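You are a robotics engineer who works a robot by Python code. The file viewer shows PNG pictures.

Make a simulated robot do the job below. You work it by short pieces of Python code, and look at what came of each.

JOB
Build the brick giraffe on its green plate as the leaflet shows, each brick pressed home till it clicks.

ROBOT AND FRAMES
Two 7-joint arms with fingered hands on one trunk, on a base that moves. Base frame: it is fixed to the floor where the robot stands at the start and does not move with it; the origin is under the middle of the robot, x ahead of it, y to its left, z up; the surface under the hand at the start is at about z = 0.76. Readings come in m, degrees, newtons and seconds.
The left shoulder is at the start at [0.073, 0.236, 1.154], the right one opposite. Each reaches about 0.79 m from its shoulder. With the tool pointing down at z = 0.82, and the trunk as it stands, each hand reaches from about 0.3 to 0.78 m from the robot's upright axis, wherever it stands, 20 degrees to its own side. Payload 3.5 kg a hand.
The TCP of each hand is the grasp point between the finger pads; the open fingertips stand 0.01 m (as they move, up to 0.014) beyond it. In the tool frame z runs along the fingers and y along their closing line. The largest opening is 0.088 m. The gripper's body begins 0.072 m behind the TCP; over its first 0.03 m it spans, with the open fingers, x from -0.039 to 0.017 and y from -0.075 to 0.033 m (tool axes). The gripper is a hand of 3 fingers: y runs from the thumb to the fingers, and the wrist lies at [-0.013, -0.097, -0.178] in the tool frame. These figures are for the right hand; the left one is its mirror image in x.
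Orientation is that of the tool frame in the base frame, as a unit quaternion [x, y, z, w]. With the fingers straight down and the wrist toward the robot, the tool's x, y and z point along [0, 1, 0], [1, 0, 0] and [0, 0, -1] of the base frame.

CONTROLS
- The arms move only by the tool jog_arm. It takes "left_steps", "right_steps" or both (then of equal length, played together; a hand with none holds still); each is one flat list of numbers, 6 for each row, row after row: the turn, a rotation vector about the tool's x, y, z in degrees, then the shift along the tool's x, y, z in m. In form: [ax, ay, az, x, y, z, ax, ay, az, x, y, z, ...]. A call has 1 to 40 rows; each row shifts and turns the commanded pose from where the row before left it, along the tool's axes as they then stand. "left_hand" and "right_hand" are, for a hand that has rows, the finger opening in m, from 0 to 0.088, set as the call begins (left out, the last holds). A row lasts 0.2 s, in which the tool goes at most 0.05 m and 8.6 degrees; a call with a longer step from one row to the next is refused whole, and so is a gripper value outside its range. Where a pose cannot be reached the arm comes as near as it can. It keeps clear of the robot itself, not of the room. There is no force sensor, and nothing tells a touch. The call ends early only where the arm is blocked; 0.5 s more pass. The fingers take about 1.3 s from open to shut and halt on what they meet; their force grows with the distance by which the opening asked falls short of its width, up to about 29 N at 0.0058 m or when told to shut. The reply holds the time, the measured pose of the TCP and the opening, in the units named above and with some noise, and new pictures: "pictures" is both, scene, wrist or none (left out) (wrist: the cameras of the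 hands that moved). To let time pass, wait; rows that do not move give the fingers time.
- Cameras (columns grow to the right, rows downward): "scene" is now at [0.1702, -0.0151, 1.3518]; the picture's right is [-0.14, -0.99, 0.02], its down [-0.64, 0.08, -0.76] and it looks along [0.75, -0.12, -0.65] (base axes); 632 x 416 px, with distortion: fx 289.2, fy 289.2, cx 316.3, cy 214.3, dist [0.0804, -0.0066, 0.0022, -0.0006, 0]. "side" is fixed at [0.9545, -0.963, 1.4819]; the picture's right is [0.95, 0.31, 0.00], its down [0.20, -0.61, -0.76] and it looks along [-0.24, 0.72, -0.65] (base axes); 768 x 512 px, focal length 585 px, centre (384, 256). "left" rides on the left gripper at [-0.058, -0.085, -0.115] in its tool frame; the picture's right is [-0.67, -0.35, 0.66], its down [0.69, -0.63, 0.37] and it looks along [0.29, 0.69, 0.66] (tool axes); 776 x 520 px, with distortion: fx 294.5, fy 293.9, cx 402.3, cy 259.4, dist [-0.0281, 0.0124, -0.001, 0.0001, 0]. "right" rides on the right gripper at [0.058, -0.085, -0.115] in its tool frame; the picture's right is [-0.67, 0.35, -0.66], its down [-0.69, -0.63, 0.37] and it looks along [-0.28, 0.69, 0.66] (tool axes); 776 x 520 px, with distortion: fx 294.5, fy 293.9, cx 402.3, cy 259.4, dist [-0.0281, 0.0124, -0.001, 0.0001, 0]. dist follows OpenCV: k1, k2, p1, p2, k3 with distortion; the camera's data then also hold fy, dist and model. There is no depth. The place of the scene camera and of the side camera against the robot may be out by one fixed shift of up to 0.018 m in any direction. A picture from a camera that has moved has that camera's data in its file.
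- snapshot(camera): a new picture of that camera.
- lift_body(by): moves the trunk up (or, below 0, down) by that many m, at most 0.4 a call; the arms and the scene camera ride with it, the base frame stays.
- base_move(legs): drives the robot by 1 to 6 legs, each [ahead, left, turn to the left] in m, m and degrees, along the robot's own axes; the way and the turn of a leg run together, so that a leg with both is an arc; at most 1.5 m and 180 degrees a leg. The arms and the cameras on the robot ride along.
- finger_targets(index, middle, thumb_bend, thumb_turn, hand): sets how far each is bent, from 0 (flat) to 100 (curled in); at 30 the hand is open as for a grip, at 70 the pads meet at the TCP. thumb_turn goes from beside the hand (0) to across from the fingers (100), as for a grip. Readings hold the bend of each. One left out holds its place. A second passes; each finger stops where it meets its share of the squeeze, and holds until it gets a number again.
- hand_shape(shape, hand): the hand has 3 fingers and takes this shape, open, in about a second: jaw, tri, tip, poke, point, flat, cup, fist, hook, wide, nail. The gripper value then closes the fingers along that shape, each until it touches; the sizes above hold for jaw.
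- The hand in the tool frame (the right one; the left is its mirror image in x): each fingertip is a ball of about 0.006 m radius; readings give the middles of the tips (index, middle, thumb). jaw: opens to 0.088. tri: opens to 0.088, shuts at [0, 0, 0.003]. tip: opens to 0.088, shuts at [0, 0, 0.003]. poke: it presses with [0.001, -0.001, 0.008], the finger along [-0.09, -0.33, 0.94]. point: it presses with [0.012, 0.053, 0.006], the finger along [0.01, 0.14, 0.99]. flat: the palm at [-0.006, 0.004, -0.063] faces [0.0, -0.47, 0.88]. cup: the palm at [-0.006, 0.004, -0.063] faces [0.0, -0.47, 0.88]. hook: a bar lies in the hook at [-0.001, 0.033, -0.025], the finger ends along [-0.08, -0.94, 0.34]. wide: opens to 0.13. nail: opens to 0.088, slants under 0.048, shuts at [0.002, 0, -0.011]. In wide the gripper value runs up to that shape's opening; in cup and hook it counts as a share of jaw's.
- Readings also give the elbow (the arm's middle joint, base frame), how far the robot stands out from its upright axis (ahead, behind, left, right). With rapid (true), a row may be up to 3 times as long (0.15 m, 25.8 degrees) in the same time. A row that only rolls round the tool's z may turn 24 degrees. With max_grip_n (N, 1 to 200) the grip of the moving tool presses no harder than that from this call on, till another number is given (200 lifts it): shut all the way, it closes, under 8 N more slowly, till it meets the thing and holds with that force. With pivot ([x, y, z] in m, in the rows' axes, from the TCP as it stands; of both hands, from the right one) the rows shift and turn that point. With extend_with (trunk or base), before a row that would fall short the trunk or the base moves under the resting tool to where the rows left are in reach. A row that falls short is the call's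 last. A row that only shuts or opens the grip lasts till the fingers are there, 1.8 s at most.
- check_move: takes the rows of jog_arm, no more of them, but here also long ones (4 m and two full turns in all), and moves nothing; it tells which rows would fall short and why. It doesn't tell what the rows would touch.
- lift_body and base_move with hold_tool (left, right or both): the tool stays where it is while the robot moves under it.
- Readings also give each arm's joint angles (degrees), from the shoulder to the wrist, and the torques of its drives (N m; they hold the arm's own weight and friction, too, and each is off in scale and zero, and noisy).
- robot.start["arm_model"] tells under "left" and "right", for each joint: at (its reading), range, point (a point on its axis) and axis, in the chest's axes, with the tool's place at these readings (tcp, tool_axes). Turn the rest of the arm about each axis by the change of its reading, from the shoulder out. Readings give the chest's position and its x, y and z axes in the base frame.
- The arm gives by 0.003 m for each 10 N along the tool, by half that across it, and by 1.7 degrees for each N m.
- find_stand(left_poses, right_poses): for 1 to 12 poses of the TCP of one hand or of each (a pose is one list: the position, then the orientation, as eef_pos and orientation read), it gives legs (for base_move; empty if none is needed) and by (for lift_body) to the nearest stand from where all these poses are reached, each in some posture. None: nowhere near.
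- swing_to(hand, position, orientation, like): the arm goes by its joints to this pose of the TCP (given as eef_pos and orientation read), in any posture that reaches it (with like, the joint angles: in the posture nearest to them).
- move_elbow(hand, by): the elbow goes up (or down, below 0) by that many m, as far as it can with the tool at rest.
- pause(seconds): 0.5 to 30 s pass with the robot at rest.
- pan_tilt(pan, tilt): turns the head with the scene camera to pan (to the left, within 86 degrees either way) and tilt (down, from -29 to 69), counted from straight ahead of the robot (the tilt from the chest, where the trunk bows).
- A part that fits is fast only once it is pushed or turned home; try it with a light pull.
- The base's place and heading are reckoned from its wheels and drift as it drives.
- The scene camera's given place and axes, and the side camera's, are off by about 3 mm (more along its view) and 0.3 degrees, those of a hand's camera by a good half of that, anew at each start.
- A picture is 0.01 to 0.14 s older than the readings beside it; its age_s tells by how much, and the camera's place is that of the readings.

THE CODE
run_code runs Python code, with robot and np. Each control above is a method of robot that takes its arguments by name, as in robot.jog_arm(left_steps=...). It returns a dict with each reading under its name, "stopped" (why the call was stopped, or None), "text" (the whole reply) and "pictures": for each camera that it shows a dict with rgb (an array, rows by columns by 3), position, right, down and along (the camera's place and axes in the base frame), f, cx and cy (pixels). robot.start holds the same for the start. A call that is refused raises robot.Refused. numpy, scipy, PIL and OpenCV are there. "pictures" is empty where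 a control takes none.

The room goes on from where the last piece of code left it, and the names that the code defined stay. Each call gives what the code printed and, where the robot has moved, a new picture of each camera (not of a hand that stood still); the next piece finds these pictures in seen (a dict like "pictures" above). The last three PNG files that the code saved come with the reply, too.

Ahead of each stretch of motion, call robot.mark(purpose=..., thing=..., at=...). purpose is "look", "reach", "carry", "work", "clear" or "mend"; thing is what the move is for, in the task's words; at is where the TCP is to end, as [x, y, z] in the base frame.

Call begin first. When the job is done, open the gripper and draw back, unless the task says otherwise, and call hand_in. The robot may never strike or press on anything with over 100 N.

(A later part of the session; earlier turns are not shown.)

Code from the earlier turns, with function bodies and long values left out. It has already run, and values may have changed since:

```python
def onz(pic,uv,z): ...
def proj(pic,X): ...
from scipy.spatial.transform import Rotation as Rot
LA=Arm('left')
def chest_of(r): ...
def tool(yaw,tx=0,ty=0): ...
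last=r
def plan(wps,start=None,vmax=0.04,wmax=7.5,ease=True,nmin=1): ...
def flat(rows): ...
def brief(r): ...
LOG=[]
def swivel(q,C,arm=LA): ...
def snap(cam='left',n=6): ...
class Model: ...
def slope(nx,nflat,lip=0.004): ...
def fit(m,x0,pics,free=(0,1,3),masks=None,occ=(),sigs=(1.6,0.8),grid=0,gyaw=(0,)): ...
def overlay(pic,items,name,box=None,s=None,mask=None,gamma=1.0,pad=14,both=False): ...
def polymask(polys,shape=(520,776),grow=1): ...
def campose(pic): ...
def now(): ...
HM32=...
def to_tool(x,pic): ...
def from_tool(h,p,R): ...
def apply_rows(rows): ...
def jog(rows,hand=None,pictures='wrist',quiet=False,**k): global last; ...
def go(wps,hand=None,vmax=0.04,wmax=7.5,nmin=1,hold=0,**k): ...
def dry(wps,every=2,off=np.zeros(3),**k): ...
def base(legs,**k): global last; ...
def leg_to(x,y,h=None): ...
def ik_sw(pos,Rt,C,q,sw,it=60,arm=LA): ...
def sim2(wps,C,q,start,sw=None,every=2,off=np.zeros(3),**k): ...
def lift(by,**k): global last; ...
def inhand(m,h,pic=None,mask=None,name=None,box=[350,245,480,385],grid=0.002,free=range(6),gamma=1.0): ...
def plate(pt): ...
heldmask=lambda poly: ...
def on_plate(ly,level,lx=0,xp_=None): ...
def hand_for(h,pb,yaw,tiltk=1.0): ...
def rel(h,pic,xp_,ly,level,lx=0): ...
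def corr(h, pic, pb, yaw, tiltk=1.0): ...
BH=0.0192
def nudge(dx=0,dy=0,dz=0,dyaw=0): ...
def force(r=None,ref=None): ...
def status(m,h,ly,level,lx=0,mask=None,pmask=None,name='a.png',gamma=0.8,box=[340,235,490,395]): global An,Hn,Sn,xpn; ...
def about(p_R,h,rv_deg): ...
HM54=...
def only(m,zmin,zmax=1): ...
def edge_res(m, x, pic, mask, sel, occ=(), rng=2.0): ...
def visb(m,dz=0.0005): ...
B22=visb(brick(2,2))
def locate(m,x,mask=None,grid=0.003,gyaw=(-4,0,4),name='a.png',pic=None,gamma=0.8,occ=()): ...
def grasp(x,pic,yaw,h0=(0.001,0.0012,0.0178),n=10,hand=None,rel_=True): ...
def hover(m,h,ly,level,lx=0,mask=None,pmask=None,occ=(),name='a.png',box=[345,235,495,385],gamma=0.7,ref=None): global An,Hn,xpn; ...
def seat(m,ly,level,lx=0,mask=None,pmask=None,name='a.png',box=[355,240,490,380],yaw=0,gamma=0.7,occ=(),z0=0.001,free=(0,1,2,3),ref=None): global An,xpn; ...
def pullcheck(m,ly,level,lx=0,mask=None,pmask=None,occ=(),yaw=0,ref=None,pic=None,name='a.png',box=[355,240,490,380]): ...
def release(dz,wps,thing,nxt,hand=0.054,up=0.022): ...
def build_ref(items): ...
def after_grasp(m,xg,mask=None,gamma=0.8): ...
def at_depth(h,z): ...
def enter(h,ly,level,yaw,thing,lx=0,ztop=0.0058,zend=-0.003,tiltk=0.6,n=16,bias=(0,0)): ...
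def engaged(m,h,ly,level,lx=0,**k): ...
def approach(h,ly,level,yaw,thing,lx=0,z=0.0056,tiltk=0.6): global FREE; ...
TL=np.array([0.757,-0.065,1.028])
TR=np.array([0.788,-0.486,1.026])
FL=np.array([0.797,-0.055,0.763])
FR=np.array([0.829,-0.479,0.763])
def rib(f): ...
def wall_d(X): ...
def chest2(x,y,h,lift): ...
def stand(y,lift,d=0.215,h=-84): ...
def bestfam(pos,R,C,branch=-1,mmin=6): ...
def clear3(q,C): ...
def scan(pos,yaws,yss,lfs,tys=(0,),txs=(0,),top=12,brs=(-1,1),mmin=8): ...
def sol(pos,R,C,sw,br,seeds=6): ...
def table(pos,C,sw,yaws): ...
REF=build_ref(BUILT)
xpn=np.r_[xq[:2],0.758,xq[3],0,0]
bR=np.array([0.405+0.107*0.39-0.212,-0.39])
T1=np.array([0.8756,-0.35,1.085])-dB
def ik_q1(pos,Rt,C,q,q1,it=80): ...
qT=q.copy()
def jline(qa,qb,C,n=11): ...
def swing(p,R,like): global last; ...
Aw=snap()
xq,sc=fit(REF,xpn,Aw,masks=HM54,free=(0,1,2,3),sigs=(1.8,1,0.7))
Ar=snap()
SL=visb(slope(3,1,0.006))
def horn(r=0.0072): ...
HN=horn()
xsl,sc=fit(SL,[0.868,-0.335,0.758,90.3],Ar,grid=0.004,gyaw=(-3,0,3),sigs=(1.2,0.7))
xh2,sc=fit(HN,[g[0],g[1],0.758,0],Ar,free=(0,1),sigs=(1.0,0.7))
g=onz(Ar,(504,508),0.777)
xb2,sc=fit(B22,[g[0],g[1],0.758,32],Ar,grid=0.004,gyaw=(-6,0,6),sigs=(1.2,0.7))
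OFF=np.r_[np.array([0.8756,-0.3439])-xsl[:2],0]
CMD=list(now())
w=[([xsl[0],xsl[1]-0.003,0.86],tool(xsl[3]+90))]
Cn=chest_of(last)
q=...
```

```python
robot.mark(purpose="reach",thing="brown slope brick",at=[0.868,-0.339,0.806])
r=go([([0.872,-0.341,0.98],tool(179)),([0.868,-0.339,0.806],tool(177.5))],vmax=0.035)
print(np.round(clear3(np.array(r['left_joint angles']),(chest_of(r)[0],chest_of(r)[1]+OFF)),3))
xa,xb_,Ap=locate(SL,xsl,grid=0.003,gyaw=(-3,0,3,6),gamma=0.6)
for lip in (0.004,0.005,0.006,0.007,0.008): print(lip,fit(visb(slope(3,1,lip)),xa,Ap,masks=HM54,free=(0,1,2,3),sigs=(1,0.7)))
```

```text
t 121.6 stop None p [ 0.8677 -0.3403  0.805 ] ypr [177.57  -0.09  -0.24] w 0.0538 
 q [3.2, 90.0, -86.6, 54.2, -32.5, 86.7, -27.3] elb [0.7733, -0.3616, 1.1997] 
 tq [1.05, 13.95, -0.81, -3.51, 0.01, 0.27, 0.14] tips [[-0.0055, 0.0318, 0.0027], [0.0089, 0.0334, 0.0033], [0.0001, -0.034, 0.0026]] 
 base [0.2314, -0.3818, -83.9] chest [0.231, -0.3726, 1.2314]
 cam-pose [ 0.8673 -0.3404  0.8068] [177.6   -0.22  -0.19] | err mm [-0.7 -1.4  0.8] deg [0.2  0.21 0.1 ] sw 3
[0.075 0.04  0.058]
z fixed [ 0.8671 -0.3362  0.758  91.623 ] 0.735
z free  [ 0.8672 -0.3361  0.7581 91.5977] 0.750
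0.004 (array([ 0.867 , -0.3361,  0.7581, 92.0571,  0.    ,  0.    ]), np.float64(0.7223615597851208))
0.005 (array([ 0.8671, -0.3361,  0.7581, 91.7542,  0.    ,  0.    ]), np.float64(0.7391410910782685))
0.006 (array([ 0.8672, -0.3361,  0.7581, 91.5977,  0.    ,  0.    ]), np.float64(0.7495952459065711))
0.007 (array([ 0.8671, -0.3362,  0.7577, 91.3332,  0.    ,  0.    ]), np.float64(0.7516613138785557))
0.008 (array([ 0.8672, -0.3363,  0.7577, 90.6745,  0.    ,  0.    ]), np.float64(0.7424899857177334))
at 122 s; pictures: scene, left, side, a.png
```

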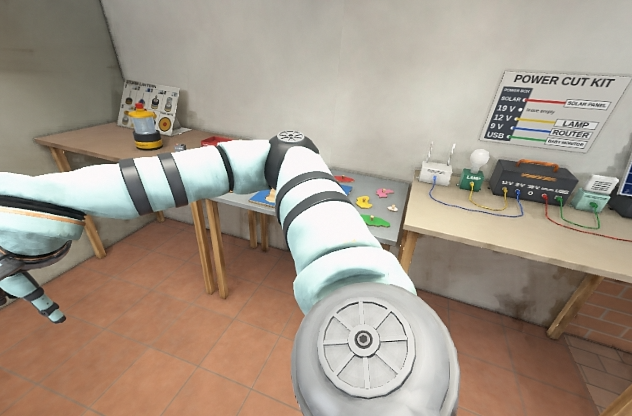

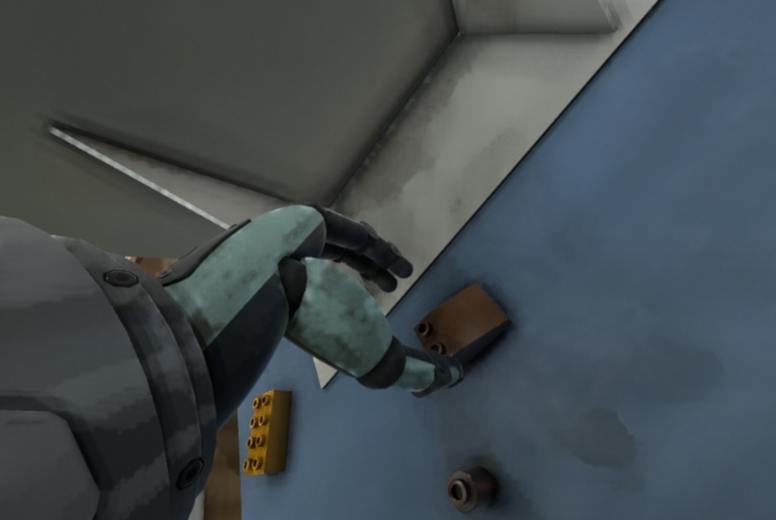

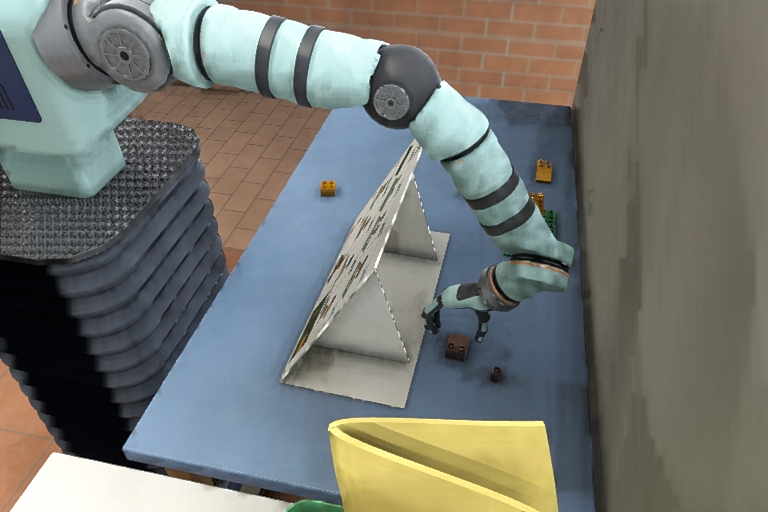

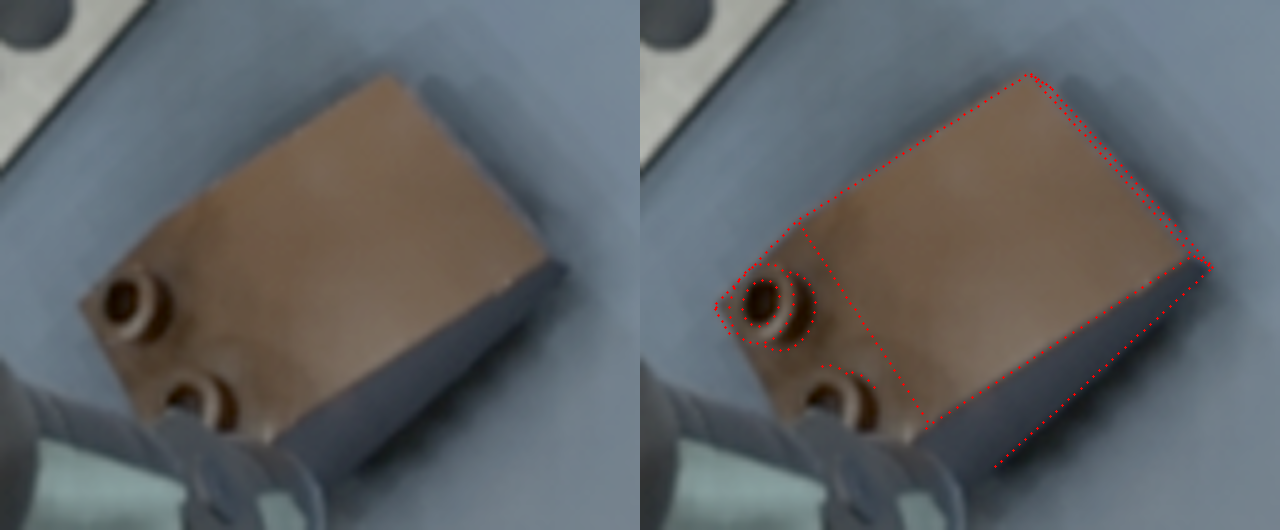

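```python
SL=visb(slope(3,1,0.0065))
xg=xa.copy();xg[3]=91.5
robot.mark(purpose="reach",thing="brown slope brick",at=list(xg[:3]+[0,-0.005,0.013]))
r=grasp(xg,Ap,xg[3]+90,h0=(-0.005,0.0005,0.0135),n=10)
print(np.round(clear3(np.array(r['left_joint angles']),(chest_of(r)[0],chest_of(r)[1]+OFF)),3))
ha,hb,Ag=after_grasp(SL,xg,gamma=0.6)
# sizes of the horn from this near view
g=onz(Ap,(461,491),0.7816)
for rr in (0.0068,0.0072,0.0076,0.0079):
    print(rr,fit(horn(rr),[g[0],g[1],0.758,0],Ap,free=(0,1),sigs=(1.0,0.7)))
overlay(Ap,[(horn(0.0076),fit(horn(0.0076),[g[0],g[1],0.758,0],Ap,free=(0,1),sigs=(1.0,0.7))[0])],'b.png',both=True,gamma=0.6)
```

```text
cam-pose [ 0.868  -0.343   0.7724] [-178.49   -0.15   -0.07] | err mm [-0.1 -2.5  1.3] deg [0.06 0.15 0.01] sw 3
t 124.4 stop None p [ 0.869  -0.3427  0.7711] ypr [-178.38    0.     -0.16] w 0.0273 
 q [2.7, 82.0, -86.2, 44.0, -31.3, 89.4, -26.6] elb [0.765, -0.361, 1.1576] 
 tq [1.13, 14.31, -0.68, -3.36, 0.0, 0.22, 0.14] tips [[-0.0043, 0.019, 0.0027], [0.0093, 0.0178, 0.0026], [0.0005, -0.0214, 0.002]] 
 base [0.2314, -0.3818, -83.9] chest [0.2309, -0.3725, 1.2314]
 cam-pose [ 0.8682 -0.3429  0.7723] [-178.53   -0.11   -0.04] | err mm [ 0.1 -2.4  1.2] deg [ 0.04  0.11 -0.03] sw 3
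[0.046 0.034 0.056]
z fixed [ 0.8664 -0.3373  0.758  92.8057] 0.667
z free  [ 0.8669 -0.337   0.7586 92.97  ] 0.686
zfix [-5.65  1.63 14.32] zfree [-5.94  1.16 13.69] finger y 0.95
0.0068 (array([ 0.9361, -0.3746,  0.758 ,  0.    ,  0.    ,  0.    ]), np.float64(0.5751313954760251))
0.0072 (array([ 0.9351, -0.3764,  0.758 ,  0.    ,  0.    ,  0.    ]), np.float64(0.751158807616878))
0.0076 (array([ 0.9358, -0.3745,  0.758 ,  0.    ,  0.    ,  0.    ]), np.float64(0.5621832581951334))
0.0079 (array([ 0.9358, -0.3745,  0.758 ,  0.    ,  0.    ,  0.    ]), np.float64(0.5503928592225074))
at 124 s; pictures: scene, left, side, a.png, b.png
```

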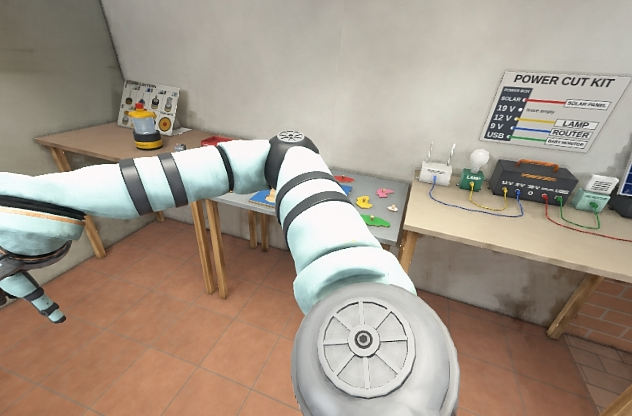

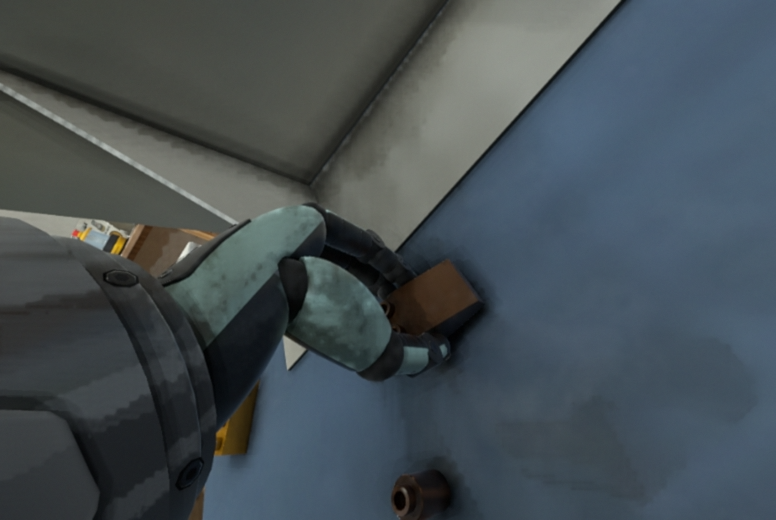

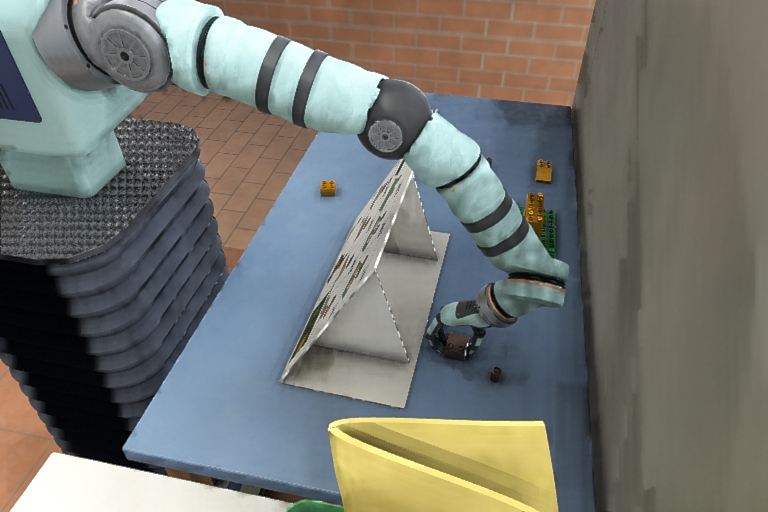

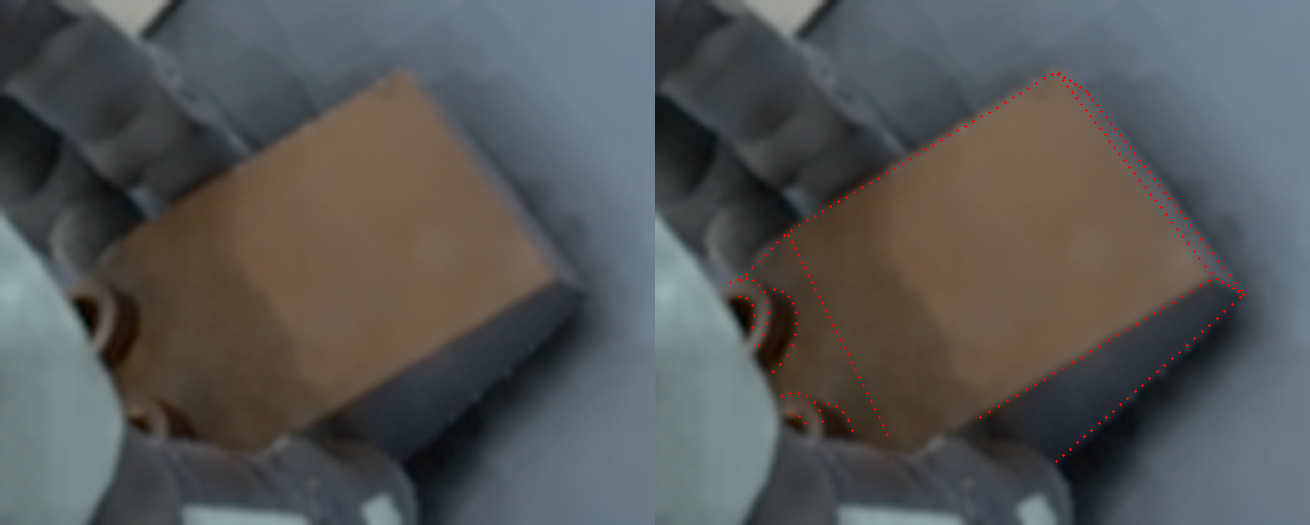

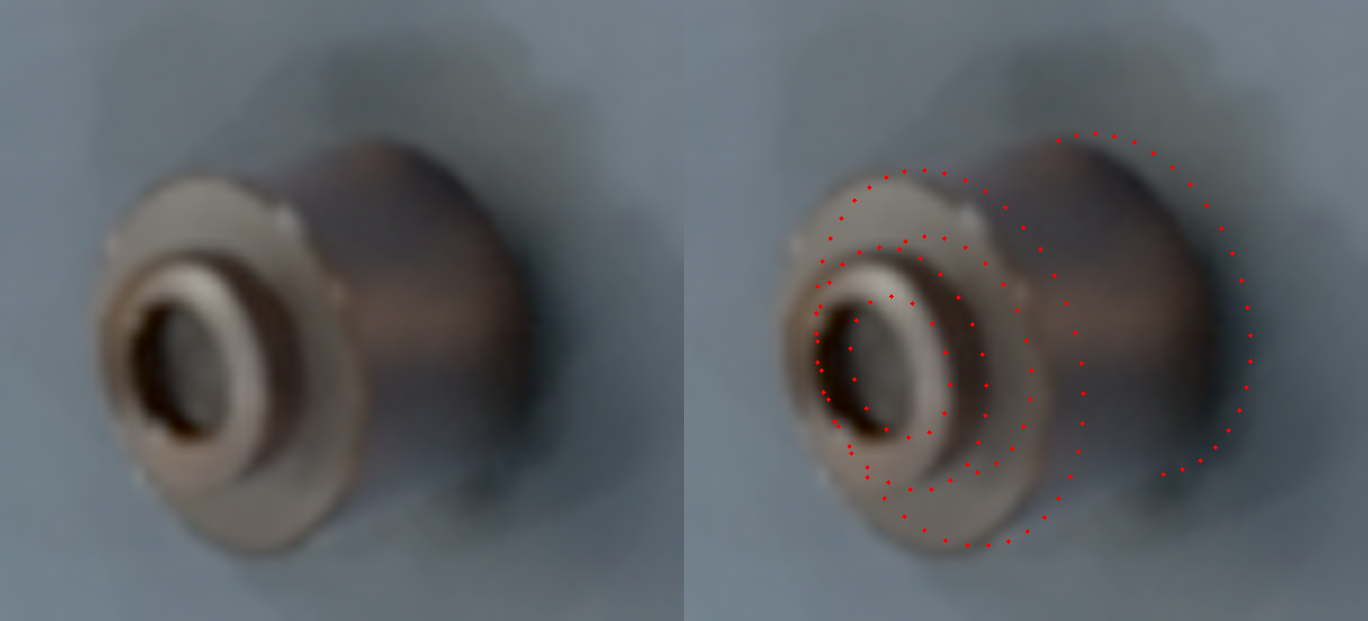

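```python
import inspect
names=[k for k,v in globals().items() if inspect.isfunction(v) and v.__module__ in (None,'__main__',globals().get('__name__'))]
print(names)
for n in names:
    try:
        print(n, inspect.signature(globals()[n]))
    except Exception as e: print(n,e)
print(CMD)
print(now())
```

```text
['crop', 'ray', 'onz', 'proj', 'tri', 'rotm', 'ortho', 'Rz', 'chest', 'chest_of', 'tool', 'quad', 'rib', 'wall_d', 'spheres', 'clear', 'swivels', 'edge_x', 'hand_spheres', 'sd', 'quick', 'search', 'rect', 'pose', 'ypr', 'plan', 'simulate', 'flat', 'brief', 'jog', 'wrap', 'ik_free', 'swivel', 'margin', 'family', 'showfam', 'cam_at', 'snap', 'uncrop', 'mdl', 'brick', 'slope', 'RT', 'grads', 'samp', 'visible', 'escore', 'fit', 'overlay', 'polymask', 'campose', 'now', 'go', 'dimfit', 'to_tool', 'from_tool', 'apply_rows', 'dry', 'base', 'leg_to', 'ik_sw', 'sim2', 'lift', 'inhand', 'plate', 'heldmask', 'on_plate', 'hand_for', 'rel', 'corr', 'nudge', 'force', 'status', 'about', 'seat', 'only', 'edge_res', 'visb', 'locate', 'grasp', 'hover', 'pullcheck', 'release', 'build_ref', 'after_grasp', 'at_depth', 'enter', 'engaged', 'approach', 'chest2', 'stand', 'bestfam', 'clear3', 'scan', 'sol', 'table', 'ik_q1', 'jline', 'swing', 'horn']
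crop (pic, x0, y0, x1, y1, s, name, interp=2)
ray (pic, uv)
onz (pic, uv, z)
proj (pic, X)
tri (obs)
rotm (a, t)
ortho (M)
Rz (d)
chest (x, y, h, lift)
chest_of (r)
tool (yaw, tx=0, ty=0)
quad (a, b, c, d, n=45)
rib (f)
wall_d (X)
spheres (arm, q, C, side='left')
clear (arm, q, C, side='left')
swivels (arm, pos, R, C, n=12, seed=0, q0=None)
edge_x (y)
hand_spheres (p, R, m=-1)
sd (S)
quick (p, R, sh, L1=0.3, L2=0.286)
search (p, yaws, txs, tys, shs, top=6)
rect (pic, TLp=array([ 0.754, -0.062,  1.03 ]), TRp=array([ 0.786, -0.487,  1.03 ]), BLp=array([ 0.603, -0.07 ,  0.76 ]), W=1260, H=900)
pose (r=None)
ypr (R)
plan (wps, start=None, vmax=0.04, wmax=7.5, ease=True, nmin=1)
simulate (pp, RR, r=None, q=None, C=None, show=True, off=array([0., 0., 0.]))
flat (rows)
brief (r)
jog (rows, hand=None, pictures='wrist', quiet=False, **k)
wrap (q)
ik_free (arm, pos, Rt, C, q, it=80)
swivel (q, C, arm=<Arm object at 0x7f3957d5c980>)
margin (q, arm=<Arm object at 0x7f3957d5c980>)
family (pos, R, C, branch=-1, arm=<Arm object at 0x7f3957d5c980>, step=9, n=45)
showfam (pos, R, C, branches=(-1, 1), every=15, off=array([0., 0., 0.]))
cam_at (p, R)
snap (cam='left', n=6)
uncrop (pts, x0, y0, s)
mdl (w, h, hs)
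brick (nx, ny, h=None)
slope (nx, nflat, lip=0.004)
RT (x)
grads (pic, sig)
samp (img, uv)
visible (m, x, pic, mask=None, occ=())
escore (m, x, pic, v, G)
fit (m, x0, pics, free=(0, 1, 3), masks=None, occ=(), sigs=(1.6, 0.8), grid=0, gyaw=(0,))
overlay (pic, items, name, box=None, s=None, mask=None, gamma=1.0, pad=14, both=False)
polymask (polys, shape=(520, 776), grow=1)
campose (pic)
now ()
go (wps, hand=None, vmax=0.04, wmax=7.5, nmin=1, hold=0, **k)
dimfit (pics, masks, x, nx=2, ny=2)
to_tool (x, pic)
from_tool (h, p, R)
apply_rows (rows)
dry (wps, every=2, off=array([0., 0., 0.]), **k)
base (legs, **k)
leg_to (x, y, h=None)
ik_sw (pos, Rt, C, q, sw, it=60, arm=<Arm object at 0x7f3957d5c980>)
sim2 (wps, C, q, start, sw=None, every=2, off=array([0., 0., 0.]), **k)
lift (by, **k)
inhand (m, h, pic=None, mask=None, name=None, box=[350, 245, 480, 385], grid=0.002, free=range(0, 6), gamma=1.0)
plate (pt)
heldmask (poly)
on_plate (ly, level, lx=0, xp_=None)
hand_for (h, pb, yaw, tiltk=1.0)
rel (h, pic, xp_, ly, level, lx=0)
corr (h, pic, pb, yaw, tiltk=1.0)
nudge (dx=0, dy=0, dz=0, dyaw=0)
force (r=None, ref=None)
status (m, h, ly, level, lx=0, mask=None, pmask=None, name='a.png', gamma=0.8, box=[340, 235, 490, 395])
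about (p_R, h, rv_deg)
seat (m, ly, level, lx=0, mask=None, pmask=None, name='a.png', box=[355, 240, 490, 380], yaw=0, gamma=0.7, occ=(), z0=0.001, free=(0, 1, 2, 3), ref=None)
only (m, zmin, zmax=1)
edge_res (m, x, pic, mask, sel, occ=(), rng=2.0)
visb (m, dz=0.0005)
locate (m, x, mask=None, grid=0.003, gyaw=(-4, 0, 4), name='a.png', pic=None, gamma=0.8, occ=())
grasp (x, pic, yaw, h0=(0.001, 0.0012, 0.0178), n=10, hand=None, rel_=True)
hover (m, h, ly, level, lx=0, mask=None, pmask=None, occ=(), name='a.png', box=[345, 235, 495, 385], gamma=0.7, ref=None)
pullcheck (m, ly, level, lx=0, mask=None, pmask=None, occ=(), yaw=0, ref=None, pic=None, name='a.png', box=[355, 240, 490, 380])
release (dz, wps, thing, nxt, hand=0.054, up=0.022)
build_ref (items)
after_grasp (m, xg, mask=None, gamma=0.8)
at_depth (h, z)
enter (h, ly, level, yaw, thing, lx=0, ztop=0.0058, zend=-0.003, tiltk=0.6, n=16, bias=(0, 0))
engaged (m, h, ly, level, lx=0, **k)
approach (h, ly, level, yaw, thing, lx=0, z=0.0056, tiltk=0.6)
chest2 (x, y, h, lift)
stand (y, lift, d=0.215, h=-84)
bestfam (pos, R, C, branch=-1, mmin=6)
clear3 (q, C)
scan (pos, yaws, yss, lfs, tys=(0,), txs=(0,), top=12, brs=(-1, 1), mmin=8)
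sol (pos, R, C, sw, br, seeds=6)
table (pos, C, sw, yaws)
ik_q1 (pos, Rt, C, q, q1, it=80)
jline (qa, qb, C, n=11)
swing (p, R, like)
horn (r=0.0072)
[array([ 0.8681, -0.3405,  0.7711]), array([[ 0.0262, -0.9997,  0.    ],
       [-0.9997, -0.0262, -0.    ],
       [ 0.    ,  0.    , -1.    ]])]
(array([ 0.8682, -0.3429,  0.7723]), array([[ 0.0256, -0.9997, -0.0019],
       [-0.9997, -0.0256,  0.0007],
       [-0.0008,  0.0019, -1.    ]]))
at 124 s; pictures: none, as the robot has not moved
```

```python
import dis
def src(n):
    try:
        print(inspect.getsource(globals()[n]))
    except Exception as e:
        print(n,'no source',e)
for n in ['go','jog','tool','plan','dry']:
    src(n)
```

```text
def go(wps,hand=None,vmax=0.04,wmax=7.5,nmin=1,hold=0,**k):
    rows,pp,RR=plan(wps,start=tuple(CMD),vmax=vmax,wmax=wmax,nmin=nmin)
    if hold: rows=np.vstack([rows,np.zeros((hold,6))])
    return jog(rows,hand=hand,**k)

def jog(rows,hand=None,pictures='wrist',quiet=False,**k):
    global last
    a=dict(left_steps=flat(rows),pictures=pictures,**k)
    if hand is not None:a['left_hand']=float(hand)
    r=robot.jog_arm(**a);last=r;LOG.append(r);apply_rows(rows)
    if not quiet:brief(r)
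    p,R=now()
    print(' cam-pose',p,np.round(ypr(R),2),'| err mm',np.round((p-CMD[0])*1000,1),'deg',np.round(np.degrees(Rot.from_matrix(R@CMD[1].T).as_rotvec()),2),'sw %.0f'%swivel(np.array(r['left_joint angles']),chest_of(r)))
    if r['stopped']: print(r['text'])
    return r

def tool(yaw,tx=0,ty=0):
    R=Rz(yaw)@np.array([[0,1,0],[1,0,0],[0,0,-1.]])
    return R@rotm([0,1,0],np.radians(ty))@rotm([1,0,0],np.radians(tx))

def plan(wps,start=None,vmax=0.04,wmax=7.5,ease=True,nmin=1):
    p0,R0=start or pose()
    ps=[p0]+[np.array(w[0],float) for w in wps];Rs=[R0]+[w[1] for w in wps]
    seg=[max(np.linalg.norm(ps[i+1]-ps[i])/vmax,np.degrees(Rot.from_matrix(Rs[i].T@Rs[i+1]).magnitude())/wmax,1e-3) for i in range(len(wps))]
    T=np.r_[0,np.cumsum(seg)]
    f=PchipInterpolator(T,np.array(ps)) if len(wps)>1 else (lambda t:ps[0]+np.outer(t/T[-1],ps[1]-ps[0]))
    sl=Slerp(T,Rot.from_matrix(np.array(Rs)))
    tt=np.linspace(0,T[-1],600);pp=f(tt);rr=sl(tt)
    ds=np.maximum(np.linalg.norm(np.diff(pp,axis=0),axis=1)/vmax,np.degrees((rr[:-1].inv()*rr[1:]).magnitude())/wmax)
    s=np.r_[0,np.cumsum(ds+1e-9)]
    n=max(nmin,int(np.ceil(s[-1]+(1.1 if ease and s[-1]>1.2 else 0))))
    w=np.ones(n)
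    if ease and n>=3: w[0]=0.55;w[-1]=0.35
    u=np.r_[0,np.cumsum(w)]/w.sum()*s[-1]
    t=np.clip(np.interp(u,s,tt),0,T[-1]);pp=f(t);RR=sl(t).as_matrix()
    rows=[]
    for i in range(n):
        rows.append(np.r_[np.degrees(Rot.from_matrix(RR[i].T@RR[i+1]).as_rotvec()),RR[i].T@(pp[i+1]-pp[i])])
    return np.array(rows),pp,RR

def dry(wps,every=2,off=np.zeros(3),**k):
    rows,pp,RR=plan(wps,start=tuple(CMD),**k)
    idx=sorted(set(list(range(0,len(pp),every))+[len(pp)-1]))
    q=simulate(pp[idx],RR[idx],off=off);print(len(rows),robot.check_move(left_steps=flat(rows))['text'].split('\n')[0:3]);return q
at 124 s; pictures: none, as the robot has not moved
```

```python
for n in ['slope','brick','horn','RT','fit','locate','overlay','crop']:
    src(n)
from PIL import Image
A=snap(n=4);Image.fromarray(A['rgb']).save('a.png')
S=snap('side',n=4);Image.fromarray(S['rgb']).save('b.png')
```

```text
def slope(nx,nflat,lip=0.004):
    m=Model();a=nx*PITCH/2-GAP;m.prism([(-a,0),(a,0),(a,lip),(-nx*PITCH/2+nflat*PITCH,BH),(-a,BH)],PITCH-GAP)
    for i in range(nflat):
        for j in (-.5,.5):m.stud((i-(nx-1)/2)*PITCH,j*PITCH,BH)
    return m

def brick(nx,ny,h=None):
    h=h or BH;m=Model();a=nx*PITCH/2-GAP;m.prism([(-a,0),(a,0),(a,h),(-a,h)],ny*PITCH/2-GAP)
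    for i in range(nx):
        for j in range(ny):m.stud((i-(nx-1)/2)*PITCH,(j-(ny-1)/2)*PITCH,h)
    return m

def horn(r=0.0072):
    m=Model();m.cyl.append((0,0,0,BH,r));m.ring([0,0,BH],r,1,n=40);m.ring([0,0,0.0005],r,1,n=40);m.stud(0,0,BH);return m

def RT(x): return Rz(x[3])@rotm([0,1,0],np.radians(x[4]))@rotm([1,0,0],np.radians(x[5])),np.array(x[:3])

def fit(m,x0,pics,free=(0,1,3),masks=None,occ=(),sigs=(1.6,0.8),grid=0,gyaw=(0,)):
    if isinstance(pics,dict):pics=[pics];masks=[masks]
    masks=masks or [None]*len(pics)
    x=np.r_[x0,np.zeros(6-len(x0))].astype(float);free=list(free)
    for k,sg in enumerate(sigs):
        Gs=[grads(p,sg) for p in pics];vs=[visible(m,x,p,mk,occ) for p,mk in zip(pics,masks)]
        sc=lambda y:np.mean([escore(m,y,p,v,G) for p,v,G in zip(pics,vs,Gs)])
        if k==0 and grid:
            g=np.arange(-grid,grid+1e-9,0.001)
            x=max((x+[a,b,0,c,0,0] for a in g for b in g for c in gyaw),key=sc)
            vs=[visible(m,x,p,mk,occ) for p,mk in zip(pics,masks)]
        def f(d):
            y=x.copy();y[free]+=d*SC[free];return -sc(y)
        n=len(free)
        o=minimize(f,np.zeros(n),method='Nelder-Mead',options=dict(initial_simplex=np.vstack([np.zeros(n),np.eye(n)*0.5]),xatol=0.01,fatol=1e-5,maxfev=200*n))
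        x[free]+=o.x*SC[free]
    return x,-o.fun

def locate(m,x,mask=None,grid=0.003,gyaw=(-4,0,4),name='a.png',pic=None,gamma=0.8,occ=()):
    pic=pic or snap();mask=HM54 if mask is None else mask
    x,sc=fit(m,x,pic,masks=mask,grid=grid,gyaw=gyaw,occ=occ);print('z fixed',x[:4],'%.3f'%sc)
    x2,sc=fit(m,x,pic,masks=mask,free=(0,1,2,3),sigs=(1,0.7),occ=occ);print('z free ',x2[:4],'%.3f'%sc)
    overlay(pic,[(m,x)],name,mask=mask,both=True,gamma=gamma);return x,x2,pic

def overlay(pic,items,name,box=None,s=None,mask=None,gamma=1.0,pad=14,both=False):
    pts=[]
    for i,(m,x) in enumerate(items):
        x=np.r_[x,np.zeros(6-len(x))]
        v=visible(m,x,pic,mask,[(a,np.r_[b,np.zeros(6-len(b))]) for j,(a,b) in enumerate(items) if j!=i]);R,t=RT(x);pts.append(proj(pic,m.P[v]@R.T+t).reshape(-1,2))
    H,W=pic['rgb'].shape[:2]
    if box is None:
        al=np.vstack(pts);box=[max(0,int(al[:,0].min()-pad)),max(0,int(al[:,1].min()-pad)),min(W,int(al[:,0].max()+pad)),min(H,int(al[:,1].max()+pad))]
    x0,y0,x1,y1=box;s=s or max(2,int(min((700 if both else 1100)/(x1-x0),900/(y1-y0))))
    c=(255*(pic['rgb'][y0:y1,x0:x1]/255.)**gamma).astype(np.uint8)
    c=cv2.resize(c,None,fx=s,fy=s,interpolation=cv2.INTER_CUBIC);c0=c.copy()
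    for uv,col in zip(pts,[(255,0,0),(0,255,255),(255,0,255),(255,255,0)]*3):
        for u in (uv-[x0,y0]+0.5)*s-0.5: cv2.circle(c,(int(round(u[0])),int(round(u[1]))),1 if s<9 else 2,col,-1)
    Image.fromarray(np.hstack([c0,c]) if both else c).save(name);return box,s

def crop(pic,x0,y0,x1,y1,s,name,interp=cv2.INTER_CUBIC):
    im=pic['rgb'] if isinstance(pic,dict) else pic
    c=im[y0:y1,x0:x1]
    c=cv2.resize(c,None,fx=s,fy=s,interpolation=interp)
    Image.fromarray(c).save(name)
at 124 s; pictures: a.png, b.png
```

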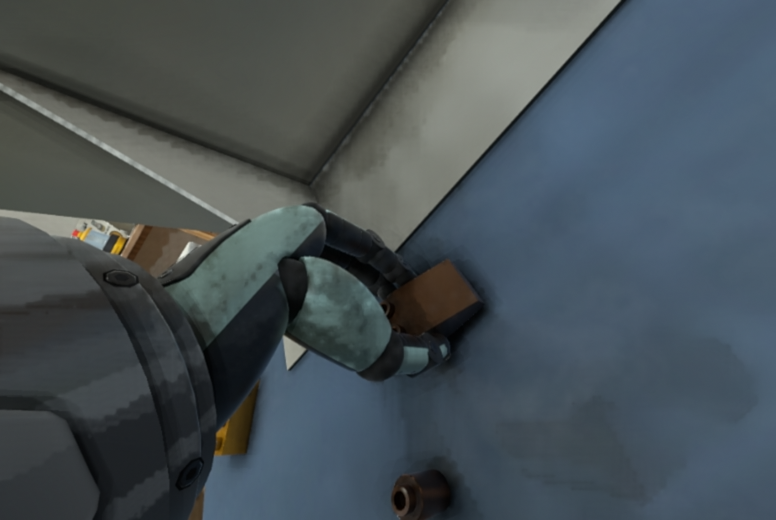

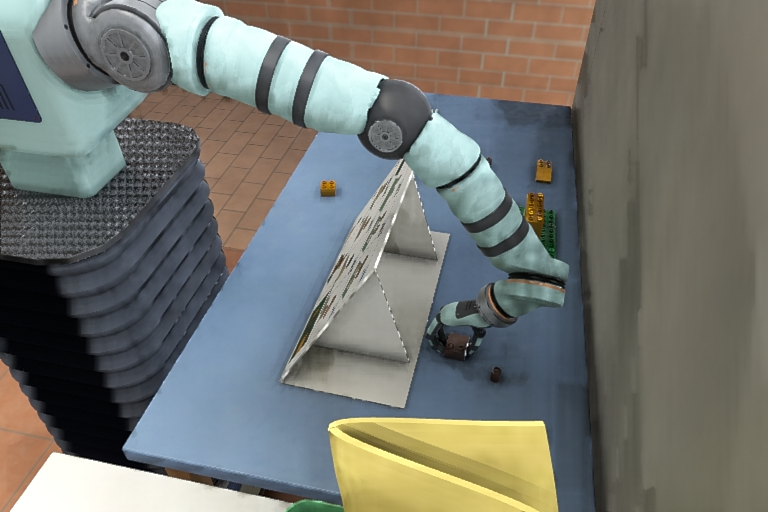

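```python
print(last['text'][:1500])
q=dry([(np.array([0.870,-0.34,0.86]),CMD[1]),(np.array([0.872,-0.34,1.085]),CMD[1])],off=OFF,every=1)
print(swivel(q[-1],chest_of(last)))
```

```text
clock: 124.4
left_eef_pos: [0.869, -0.3427, 0.7711]
left_orientation: [0.717, -0.697, -0.001, -0.001]
left_grip_width: 0.0273
left_shape: jaw
left_bend: [59.0, 59.0, 56.0, 100.0]
left_fingertips: [[-0.0043, 0.019, 0.0027], [0.0093, 0.0178, 0.0026], [0.0005, -0.0214, 0.002]]
left_joint angles: [2.7, 82.0, -86.2, 44.0, -31.3, 89.4, -26.6]
left_joint torques: [1.13, 14.31, -0.68, -3.36, 0.0, 0.22, 0.14]
left_elbow: [0.765, -0.361, 1.1576]
right_eef_pos: [0.0301, -0.9289, 1.0866]
right_orientation: [0.999, 0.051, 0.001, 0.0]
right_grip_width: 0.0877
right_shape: jaw
right_bend: [30.0, 30.0, 30.0, 97.0]
right_fingertips: [[0.0045, 0.0486, 0.0019], [-0.0091, 0.05, 0.0025], [0.0, -0.0502, 0.0013]]
right_joint angles: [80.3, 76.9, -71.6, 111.8, -136.0, 75.8, -140.4]
right_joint torques: [10.7, 4.99, 6.13, -1.08, -0.21, -0.21, -0.02]
right_elbow: [-0.2199, -0.6582, 1.2867]
left joints allow a turn about the tool's z of: [140.0, -180.0]
trunk travel left (down, up): [-0.305, 0.149]
robot x, y, heading: [0.2314, -0.3818, -83.9]
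stands out: [0.586, 0.263, 0.79, 0.546]
chest position: [0.2309, -0.3725, 1.2314]
chest axes: [[0.1033, -0.9927, -0.0618], [0.9946, 0.1036, -0.001], [0.0074, -0.0614, 0.9981]]
head pan, tilt: [-70.0, 29.9]
[ 0.868 -0.34   0.771] [  3.  81. -86.  43. -31.  89. -27.] e0.0000 elb [ 0.77 -0.36  1.16] clr [0.033 0.057]
[ 0.869 -0.34   0.793] [  2.  87. -86.  50. -31.  88. -26.] e0.0000 elb [ 0.77 -0.36  1.18] clr [0.036 0.056]
[ 0.87  -0.34   0.833] [  2.  95. -86.  59. -30.  87. -25.] e0.0000 elb [ 0.78 -0.36  1.22] clr [0.04  0.055]
[ 0.87  -0.34   0.872] [  1. 102. -86.  65. -29.  88. -26.] e0.0000 elb [ 0.77 -0.36  1.26] clr [0.045 0.055]
[ 0.871 -0.34   0.912] [  1. 108. -86.  70. -30.  90. -27.] e0.0000 elb [ 0.77 -0.36  1.3 ] clr [0.049 0.054]
[ 0.871 -0.34   0.952] [  1. 114. -86.  73. -30.  93. -29.] e0.0000 elb [ 0.76 -0.36  1.33] clr [0.053 0.054]
[ 0.872 -0.34   0.992] [  0. 120. -86.  76. -31.  97. -31.] e0.0000 elb [ 0.75 -0.36  1.35] clr [0.045 0.053]
[ 0.872 -0.34   1.031] [  0. 125. -86.  77. -33. 103. -34.] e0.0000 elb [ 0.74 -0.37  1.38] clr [0.051 0.053]
[ 0.872 -0.34   1.071] [ -0. 130. -87.  77. -36. 109. -38.] e0.0000 elb [ 0.72 -0.37  1.4 ] clr [0.076 0.053]
[ 0.872 -0.34   1.085] [ -0. 131. -87.  76. -37. 112. -39.] e0.0000 elb [ 0.72 -0.37  1.4 ] clr [0.086 0.053]
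9 ['every row is in reach', 'left fingertips at the last pose, as now bent (base frame): [[0.854, -0.337, 1.082], [0.854, -0.351, 1.082], [0.893, -0.341, 1.083]]']
-1.214049336533342
at 124 s; pictures: scene, side
```

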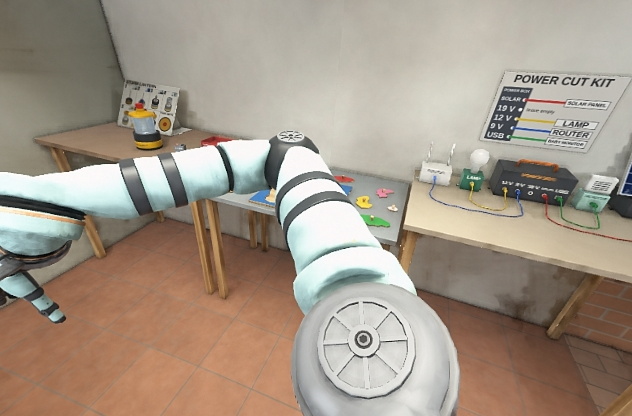

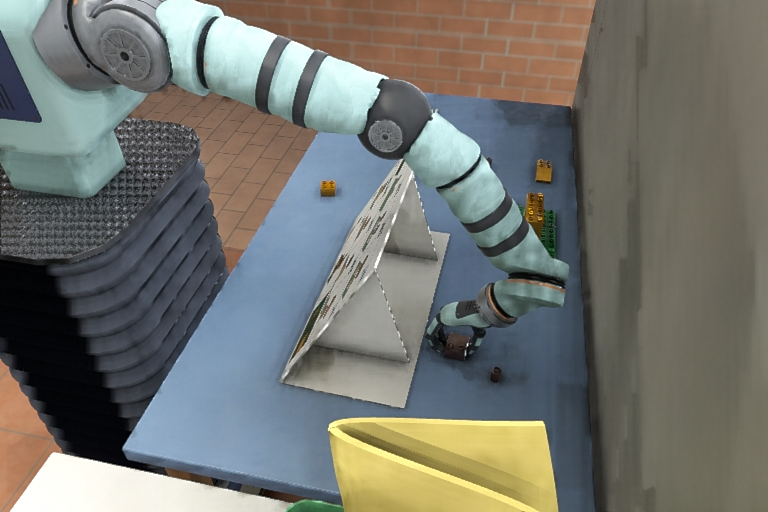

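```python
C=chest_of(last);C=(C[0],C[1]+OFF)
for k,qq in enumerate(q[2:],2):
    o=[]
    for t in np.linspace(0,1,13):
        d=np.array([0.166-0.2404,0.2016+0.3896,0])*t
        o.append(clear3(qq,(C[0],C[1]+d)))
    o=np.array(o);print(k,np.round(LA.fk(qq,C)[0],3),np.round(o.min(0),3))
CP=chest2(0.166,0.2016,-84,0.08);print(CP)
for pos in ([0.75,0.15,0.772],[0.72,0.15,0.772],[0.78,0.15,0.772]):
    table(pos,CP,0,[-205,-180,-150,-120,-90,-60,-30,0,15])
```

```text
2 [ 0.879 -0.348  0.833] [0.081 0.014 0.055]
3 [ 0.879 -0.348  0.872] [0.108 0.018 0.055]
4 [ 0.88  -0.348  0.912] [0.133 0.023 0.054]
5 [ 0.88  -0.348  0.952] [0.158 0.028 0.054]
6 [ 0.881 -0.348  0.992] [0.186 0.031 0.053]
7 [ 0.881 -0.348  1.031] [0.213 0.038 0.053]
8 [ 0.881 -0.348  1.071] [0.243 0.065 0.053]
9 [ 0.881 -0.348  1.085] [0.253 0.077 0.053]
(array([[ 0.1043,  0.9945,  0.0066],
       [-0.9925,  0.1045, -0.063 ],
       [-0.0633,  0.    ,  0.998 ]]), array([0.1648, 0.2134, 1.2283]))
[0.75, 0.15, 0.772] sw 0
  yaw -205 - [  50.   83. -133.   68. -170.  -69. -167.] + [-28.  69. -25.] [0.133 0.162 0.141]
  yaw -180 - [  38.   86. -123.   66. -156.  -71. -157.] + [-15.  71. -17.] [0.171 0.194 0.13 ]
  yaw -150 - [  24.   90. -110.   70. -140.  -66. -149.] + [ 4. 66. -5.] [0.215 0.193 0.131]
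  yaw -120 - [   8.   94.  -94.   79. -122.  -54. -149.] + [29. 54.  2.] [0.249 0.187 0.157]
  yaw -90 - [  -6.   96.  -81.   91.  -92.  -44. -160.] + [65. 44. -3.] [0.269 0.19  0.202]
  yaw -60 - [  -6.   97.  -80.  102.  -49.  -45. -175.] + [107.  45. -19.] [0.263 0.2   0.234]
  yaw -30 - [  16.   97. -102.  110.  -10.  -57. -174.] + [139.  57. -25.] [0.235 0.187 0.219]
  yaw 0 - [  47.   91. -131.  112.   21.  -63. -161.] + [167.  63. -15.] [0.192 0.136 0.212]
  yaw 15 - [  58.   87. -141.  111.   36.  -61. -155.] + [-177.   61.   -7.] [0.167 0.115 0.213]
[0.72, 0.15, 0.772] sw 0
  yaw -205 - [  55.   85. -138.   77. -173.  -61. -168.] + [-26.  61. -20.] [0.129 0.15  0.171]
  yaw -180 - [  44.   88. -128.   76. -158.  -63. -160.] + [-12.  63. -14.] [0.167 0.183 0.16 ]
  yaw -150 - [  27.   93. -112.   79. -141.  -58. -155.] + [ 8. 58. -6.] [0.212 0.186 0.161]
  yaw -120 - [   7.   96.  -93.   87. -119.  -49. -157.] + [35. 49. -3.] [0.25  0.178 0.187]
  yaw -90 - [  -9.   97.  -78.   98.  -85.  -43. -170.] + [ 73.  43. -12.] [0.269 0.18  0.232]
  yaw -60 - [ -9.  97. -78. 108. -43. -49. 178.] + [111.  49. -28.] [0.264 0.189 0.252]
  yaw -30 - [  14.   96. -100.  115.   -7.  -64. -176.] + [139.  64. -30.] [0.24  0.193 0.249]
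  yaw 0 - [  46.   90. -130.  117.   24.  -70. -158.] + [165.  70. -16.] [0.199 0.14  0.242]
  yaw 15 - [  58.   85. -141.  116.   38.  -67. -150.] + [-179.   67.   -7.] [0.175 0.117 0.243]
[0.78, 0.15, 0.772] sw 0
  yaw -205 - [  43.   81. -128.   58. -167.  -78. -165.] + [-31.  78. -29.] [0.139 0.176 0.112]
  yaw -180 - [  33.   83. -118.   54. -153.  -81. -153.] + [-19.  81. -19.] [0.175 0.207 0.1  ]
  yaw -150 - [  21.   87. -106.   59. -139.  -74. -143.] + [-0. 74. -5.] [0.216 0.203 0.101]
  yaw -120 - [   8.   91.  -94.   70. -124.  -60. -141.] + [24. 60.  7.] [0.25  0.198 0.128]
  yaw -90 - [  -3.   95.  -83.   84.  -98.  -46. -150.] + [57. 46.  6.] [0.267 0.202 0.172]
  yaw -60 - [  -4.   97.  -83.   96.  -57.  -42. -167.] + [101.  42.  -9.] [0.263 0.213 0.204]
  yaw -30 - [  18.   97. -103.  105.  -15.  -50. -172.] + [139.  50. -19.] [0.232 0.185 0.189]
  yaw 0 - [  47.   92. -131.  107.   19.  -56. -164.] + [169.  56. -14.] [0.187 0.136 0.182]
  yaw 15 - [  57.   89. -141.  106.   35.  -54. -160.] + [-174.   54.   -8.] [0.162 0.118 0.183]
at 124 s; pictures: none, as the robot has not moved
```

```python
print(LA.rng)
for r_ in LOG:
    if 'left_eef_pos' in r_ and abs(r_['left_eef_pos'][0]-0.95)<0.02:
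        lastP=r_
print(lastP['left_eef_pos'],lastP['left_joint angles'],swivel(np.array(lastP['left_joint angles']),chest_of(lastP)),lastP['chest position'])
for sw in (-30,0,30,60):
    table([0.95,0.0,0.835],CP,sw,[-85,-25,5,15])
    table([0.75,0.15,0.772],CP,sw,[-180,-90,0])
```

```text
[[ -66.  170.]
 [ -23.  147.]
 [-147.  147.]
 [   2.  144.]
 [-164.  164.]
 [-164.  164.]
 [-172.  172.]]
[0.9468, -0.0045, 0.8183] [4.6, 77.6, -31.7, 62.0, 61.6, -57.6, 109.5] 69.04619691357681 [0.1663, 0.2131, 1.2314]
[0.95, 0.0, 0.835] sw -30
  yaw -85 - None + None None
  yaw -25 - [ 74.  69. 179.  63. -56. -24. -93.] + [112.  24.  74.] [0.092 0.102 0.034]
  yaw 5 - [  77.   64.  177.   62. -162.   -3.   30.] + [  17.    3. -151.] [0.052 0.1   0.029]
  yaw 15 - [ 76.  62. 177.  59. 162. -12.  80.] + [ -24.   12. -106.] [0.042 0.096 0.03 ]
[0.75, 0.15, 0.772] sw -30
  yaw -180 - [  56.   73. -165.   65. -121.  -79. -172.] + [ 15.  79. -37.] [0.14  0.194 0.13 ]
  yaw -90 - [  49.   85. -156.   89.  -65.  -70. -154.] + [ 77.  70. -13.] [0.22  0.19  0.202]
  yaw 0 - [  70.   70. -170.  111.   17.  -62. -130.] + [164.  62.  17.] [0.157 0.136 0.212]
[0.95, 0.0, 0.835] sw 0
  yaw -85 - None + None None
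  yaw -25 - [  67.   84. -149.   64.  -49.   -8. -134.] + [127.   8.  42.] [0.11  0.102 0.034]
  yaw 5 - [  72.   79. -153.   63.   90.  -18.  121.] + [-99.  18. -68.] [0.067 0.1   0.029]
  yaw 15 - [  72.   76. -153.   60.  106.  -26.  119.] + [-87.  26. -75.] [0.055 0.096 0.03 ]
[0.75, 0.15, 0.772] sw 0
  yaw -180 - [  38.   86. -123.   66. -156.  -71. -157.] + [-15.  71. -17.] [0.171 0.194 0.13 ]
  yaw -90 - [  -6.   96.  -81.   91.  -92.  -44. -160.] + [65. 44. -3.] [0.269 0.19  0.202]
  yaw 0 - [  47.   91. -131.  112.   21.  -63. -161.] + [167.  63. -15.] [0.192 0.136 0.212]
[0.95, 0.0, 0.835] sw 30
  yaw -85 - None + None None
  yaw -25 - [ 30.  92. -88.  65.  65. -13.  90.] + [-122.   13.  -97.] [0.117 0.102 0.034]
  yaw 5 - [  46.   89. -103.   64.   78.  -37.  117.] + [-121.   37.  -82.] [0.074 0.1   0.029]
  yaw 15 - [  49.   86. -106.   61.   87.  -44.  122.] + [-116.   44.  -81.] [0.064 0.096 0.03 ]
[0.75, 0.15, 0.772] sw 30
  yaw -180 - [  -2.   87.  -59.   66.  173.  -76. -136.] + [-49.  76.   1.] [0.189 0.194 0.13 ]
  yaw -90 - [ -49.   82.  -18.   89. -140.  -23. -140.] + [29. 23. 28.] [0.272 0.19  0.202]
  yaw 0 - [-25.  90. -44. 112.  28. -67. 171.] + [172.  67. -45.] [0.192 0.136 0.212]
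[0.95, 0.0, 0.835] sw 60
  yaw -85 - None + None None
  yaw -25 - [ -5.  83. -29.  64.  69. -30.  69.] + [-126.   30. -127.] [0.117 0.102 0.034]
  yaw 5 - [  9.  83. -42.  63.  69. -55. 110.] + [-140.   55.  -99.] [0.074 0.1   0.029]
  yaw 15 - [ 15.  82. -48.  60.  74. -62. 118.] + [-140.   62.  -95.] [0.065 0.096 0.03 ]
[0.75, 0.15, 0.772] sw 60
  yaw -180 - [ -21.   74.  -17.   65.  150.  -90. -118.] + [-83.  90.   9.] [0.189 0.194 0.13 ]
  yaw -90 - [-52.  61.   7.  89. 141. -26. -77.] + [-52.  26.  90.] [0.272 0.19  0.202]
  yaw 0 - [-44.  68.  -8. 111.  30. -72. 144.] + [170.  72. -76.] [0.192 0.136 0.212]
at 124 s; pictures: none, as the robot has not moved
```

```python
robot.mark(purpose="carry",thing="brown slope brick",at=[0.872,-0.34,1.085])
r=go([(np.array([0.869,-0.34,0.80]),CMD[1]),(np.array([0.872,-0.34,1.085]),CMD[1])],vmax=0.042)
A=snap(n=6)
hS=inhand(SL,hb,A,mask=HM32,name='a.png',box=[360,235,500,375],gamma=0.6)
print(np.round(clear3(np.array(last['left_joint angles']),(chest_of(last)[0],chest_of(last)[1]+OFF)),3))
```

```text
t 126.7 stop None p [ 0.8732 -0.3416  1.0844] ypr [-178.38    0.     -0.16] w 0.0272 
 q [1.6, 130.9, -87.8, 75.7, -38.0, 112.3, -38.9] elb [0.7201, -0.3705, 1.4047] 
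 tq [1.1, 12.67, -0.99, -4.32, -0.1, 0.26, 0.13] tips [[-0.0043, 0.019, 0.0027], [0.0093, 0.0178, 0.0026], [0.0002, -0.0223, 0.0018]] 
 base [0.2314, -0.3818, -83.9] chest [0.2308, -0.3726, 1.2317]
 cam-pose [ 0.873  -0.3424  1.0839] [-178.51   -0.06   -0.05] | err mm [ 1.  -2.4 -1.1] deg [ 0.05  0.06 -0.01] sw -0
inhand [-5.99  1.39 14.73] rot [-179.98    0.37   -0.33] score 0.914
[0.265 0.089 0.051]
at 127 s; pictures: scene, left, side, a.png
```

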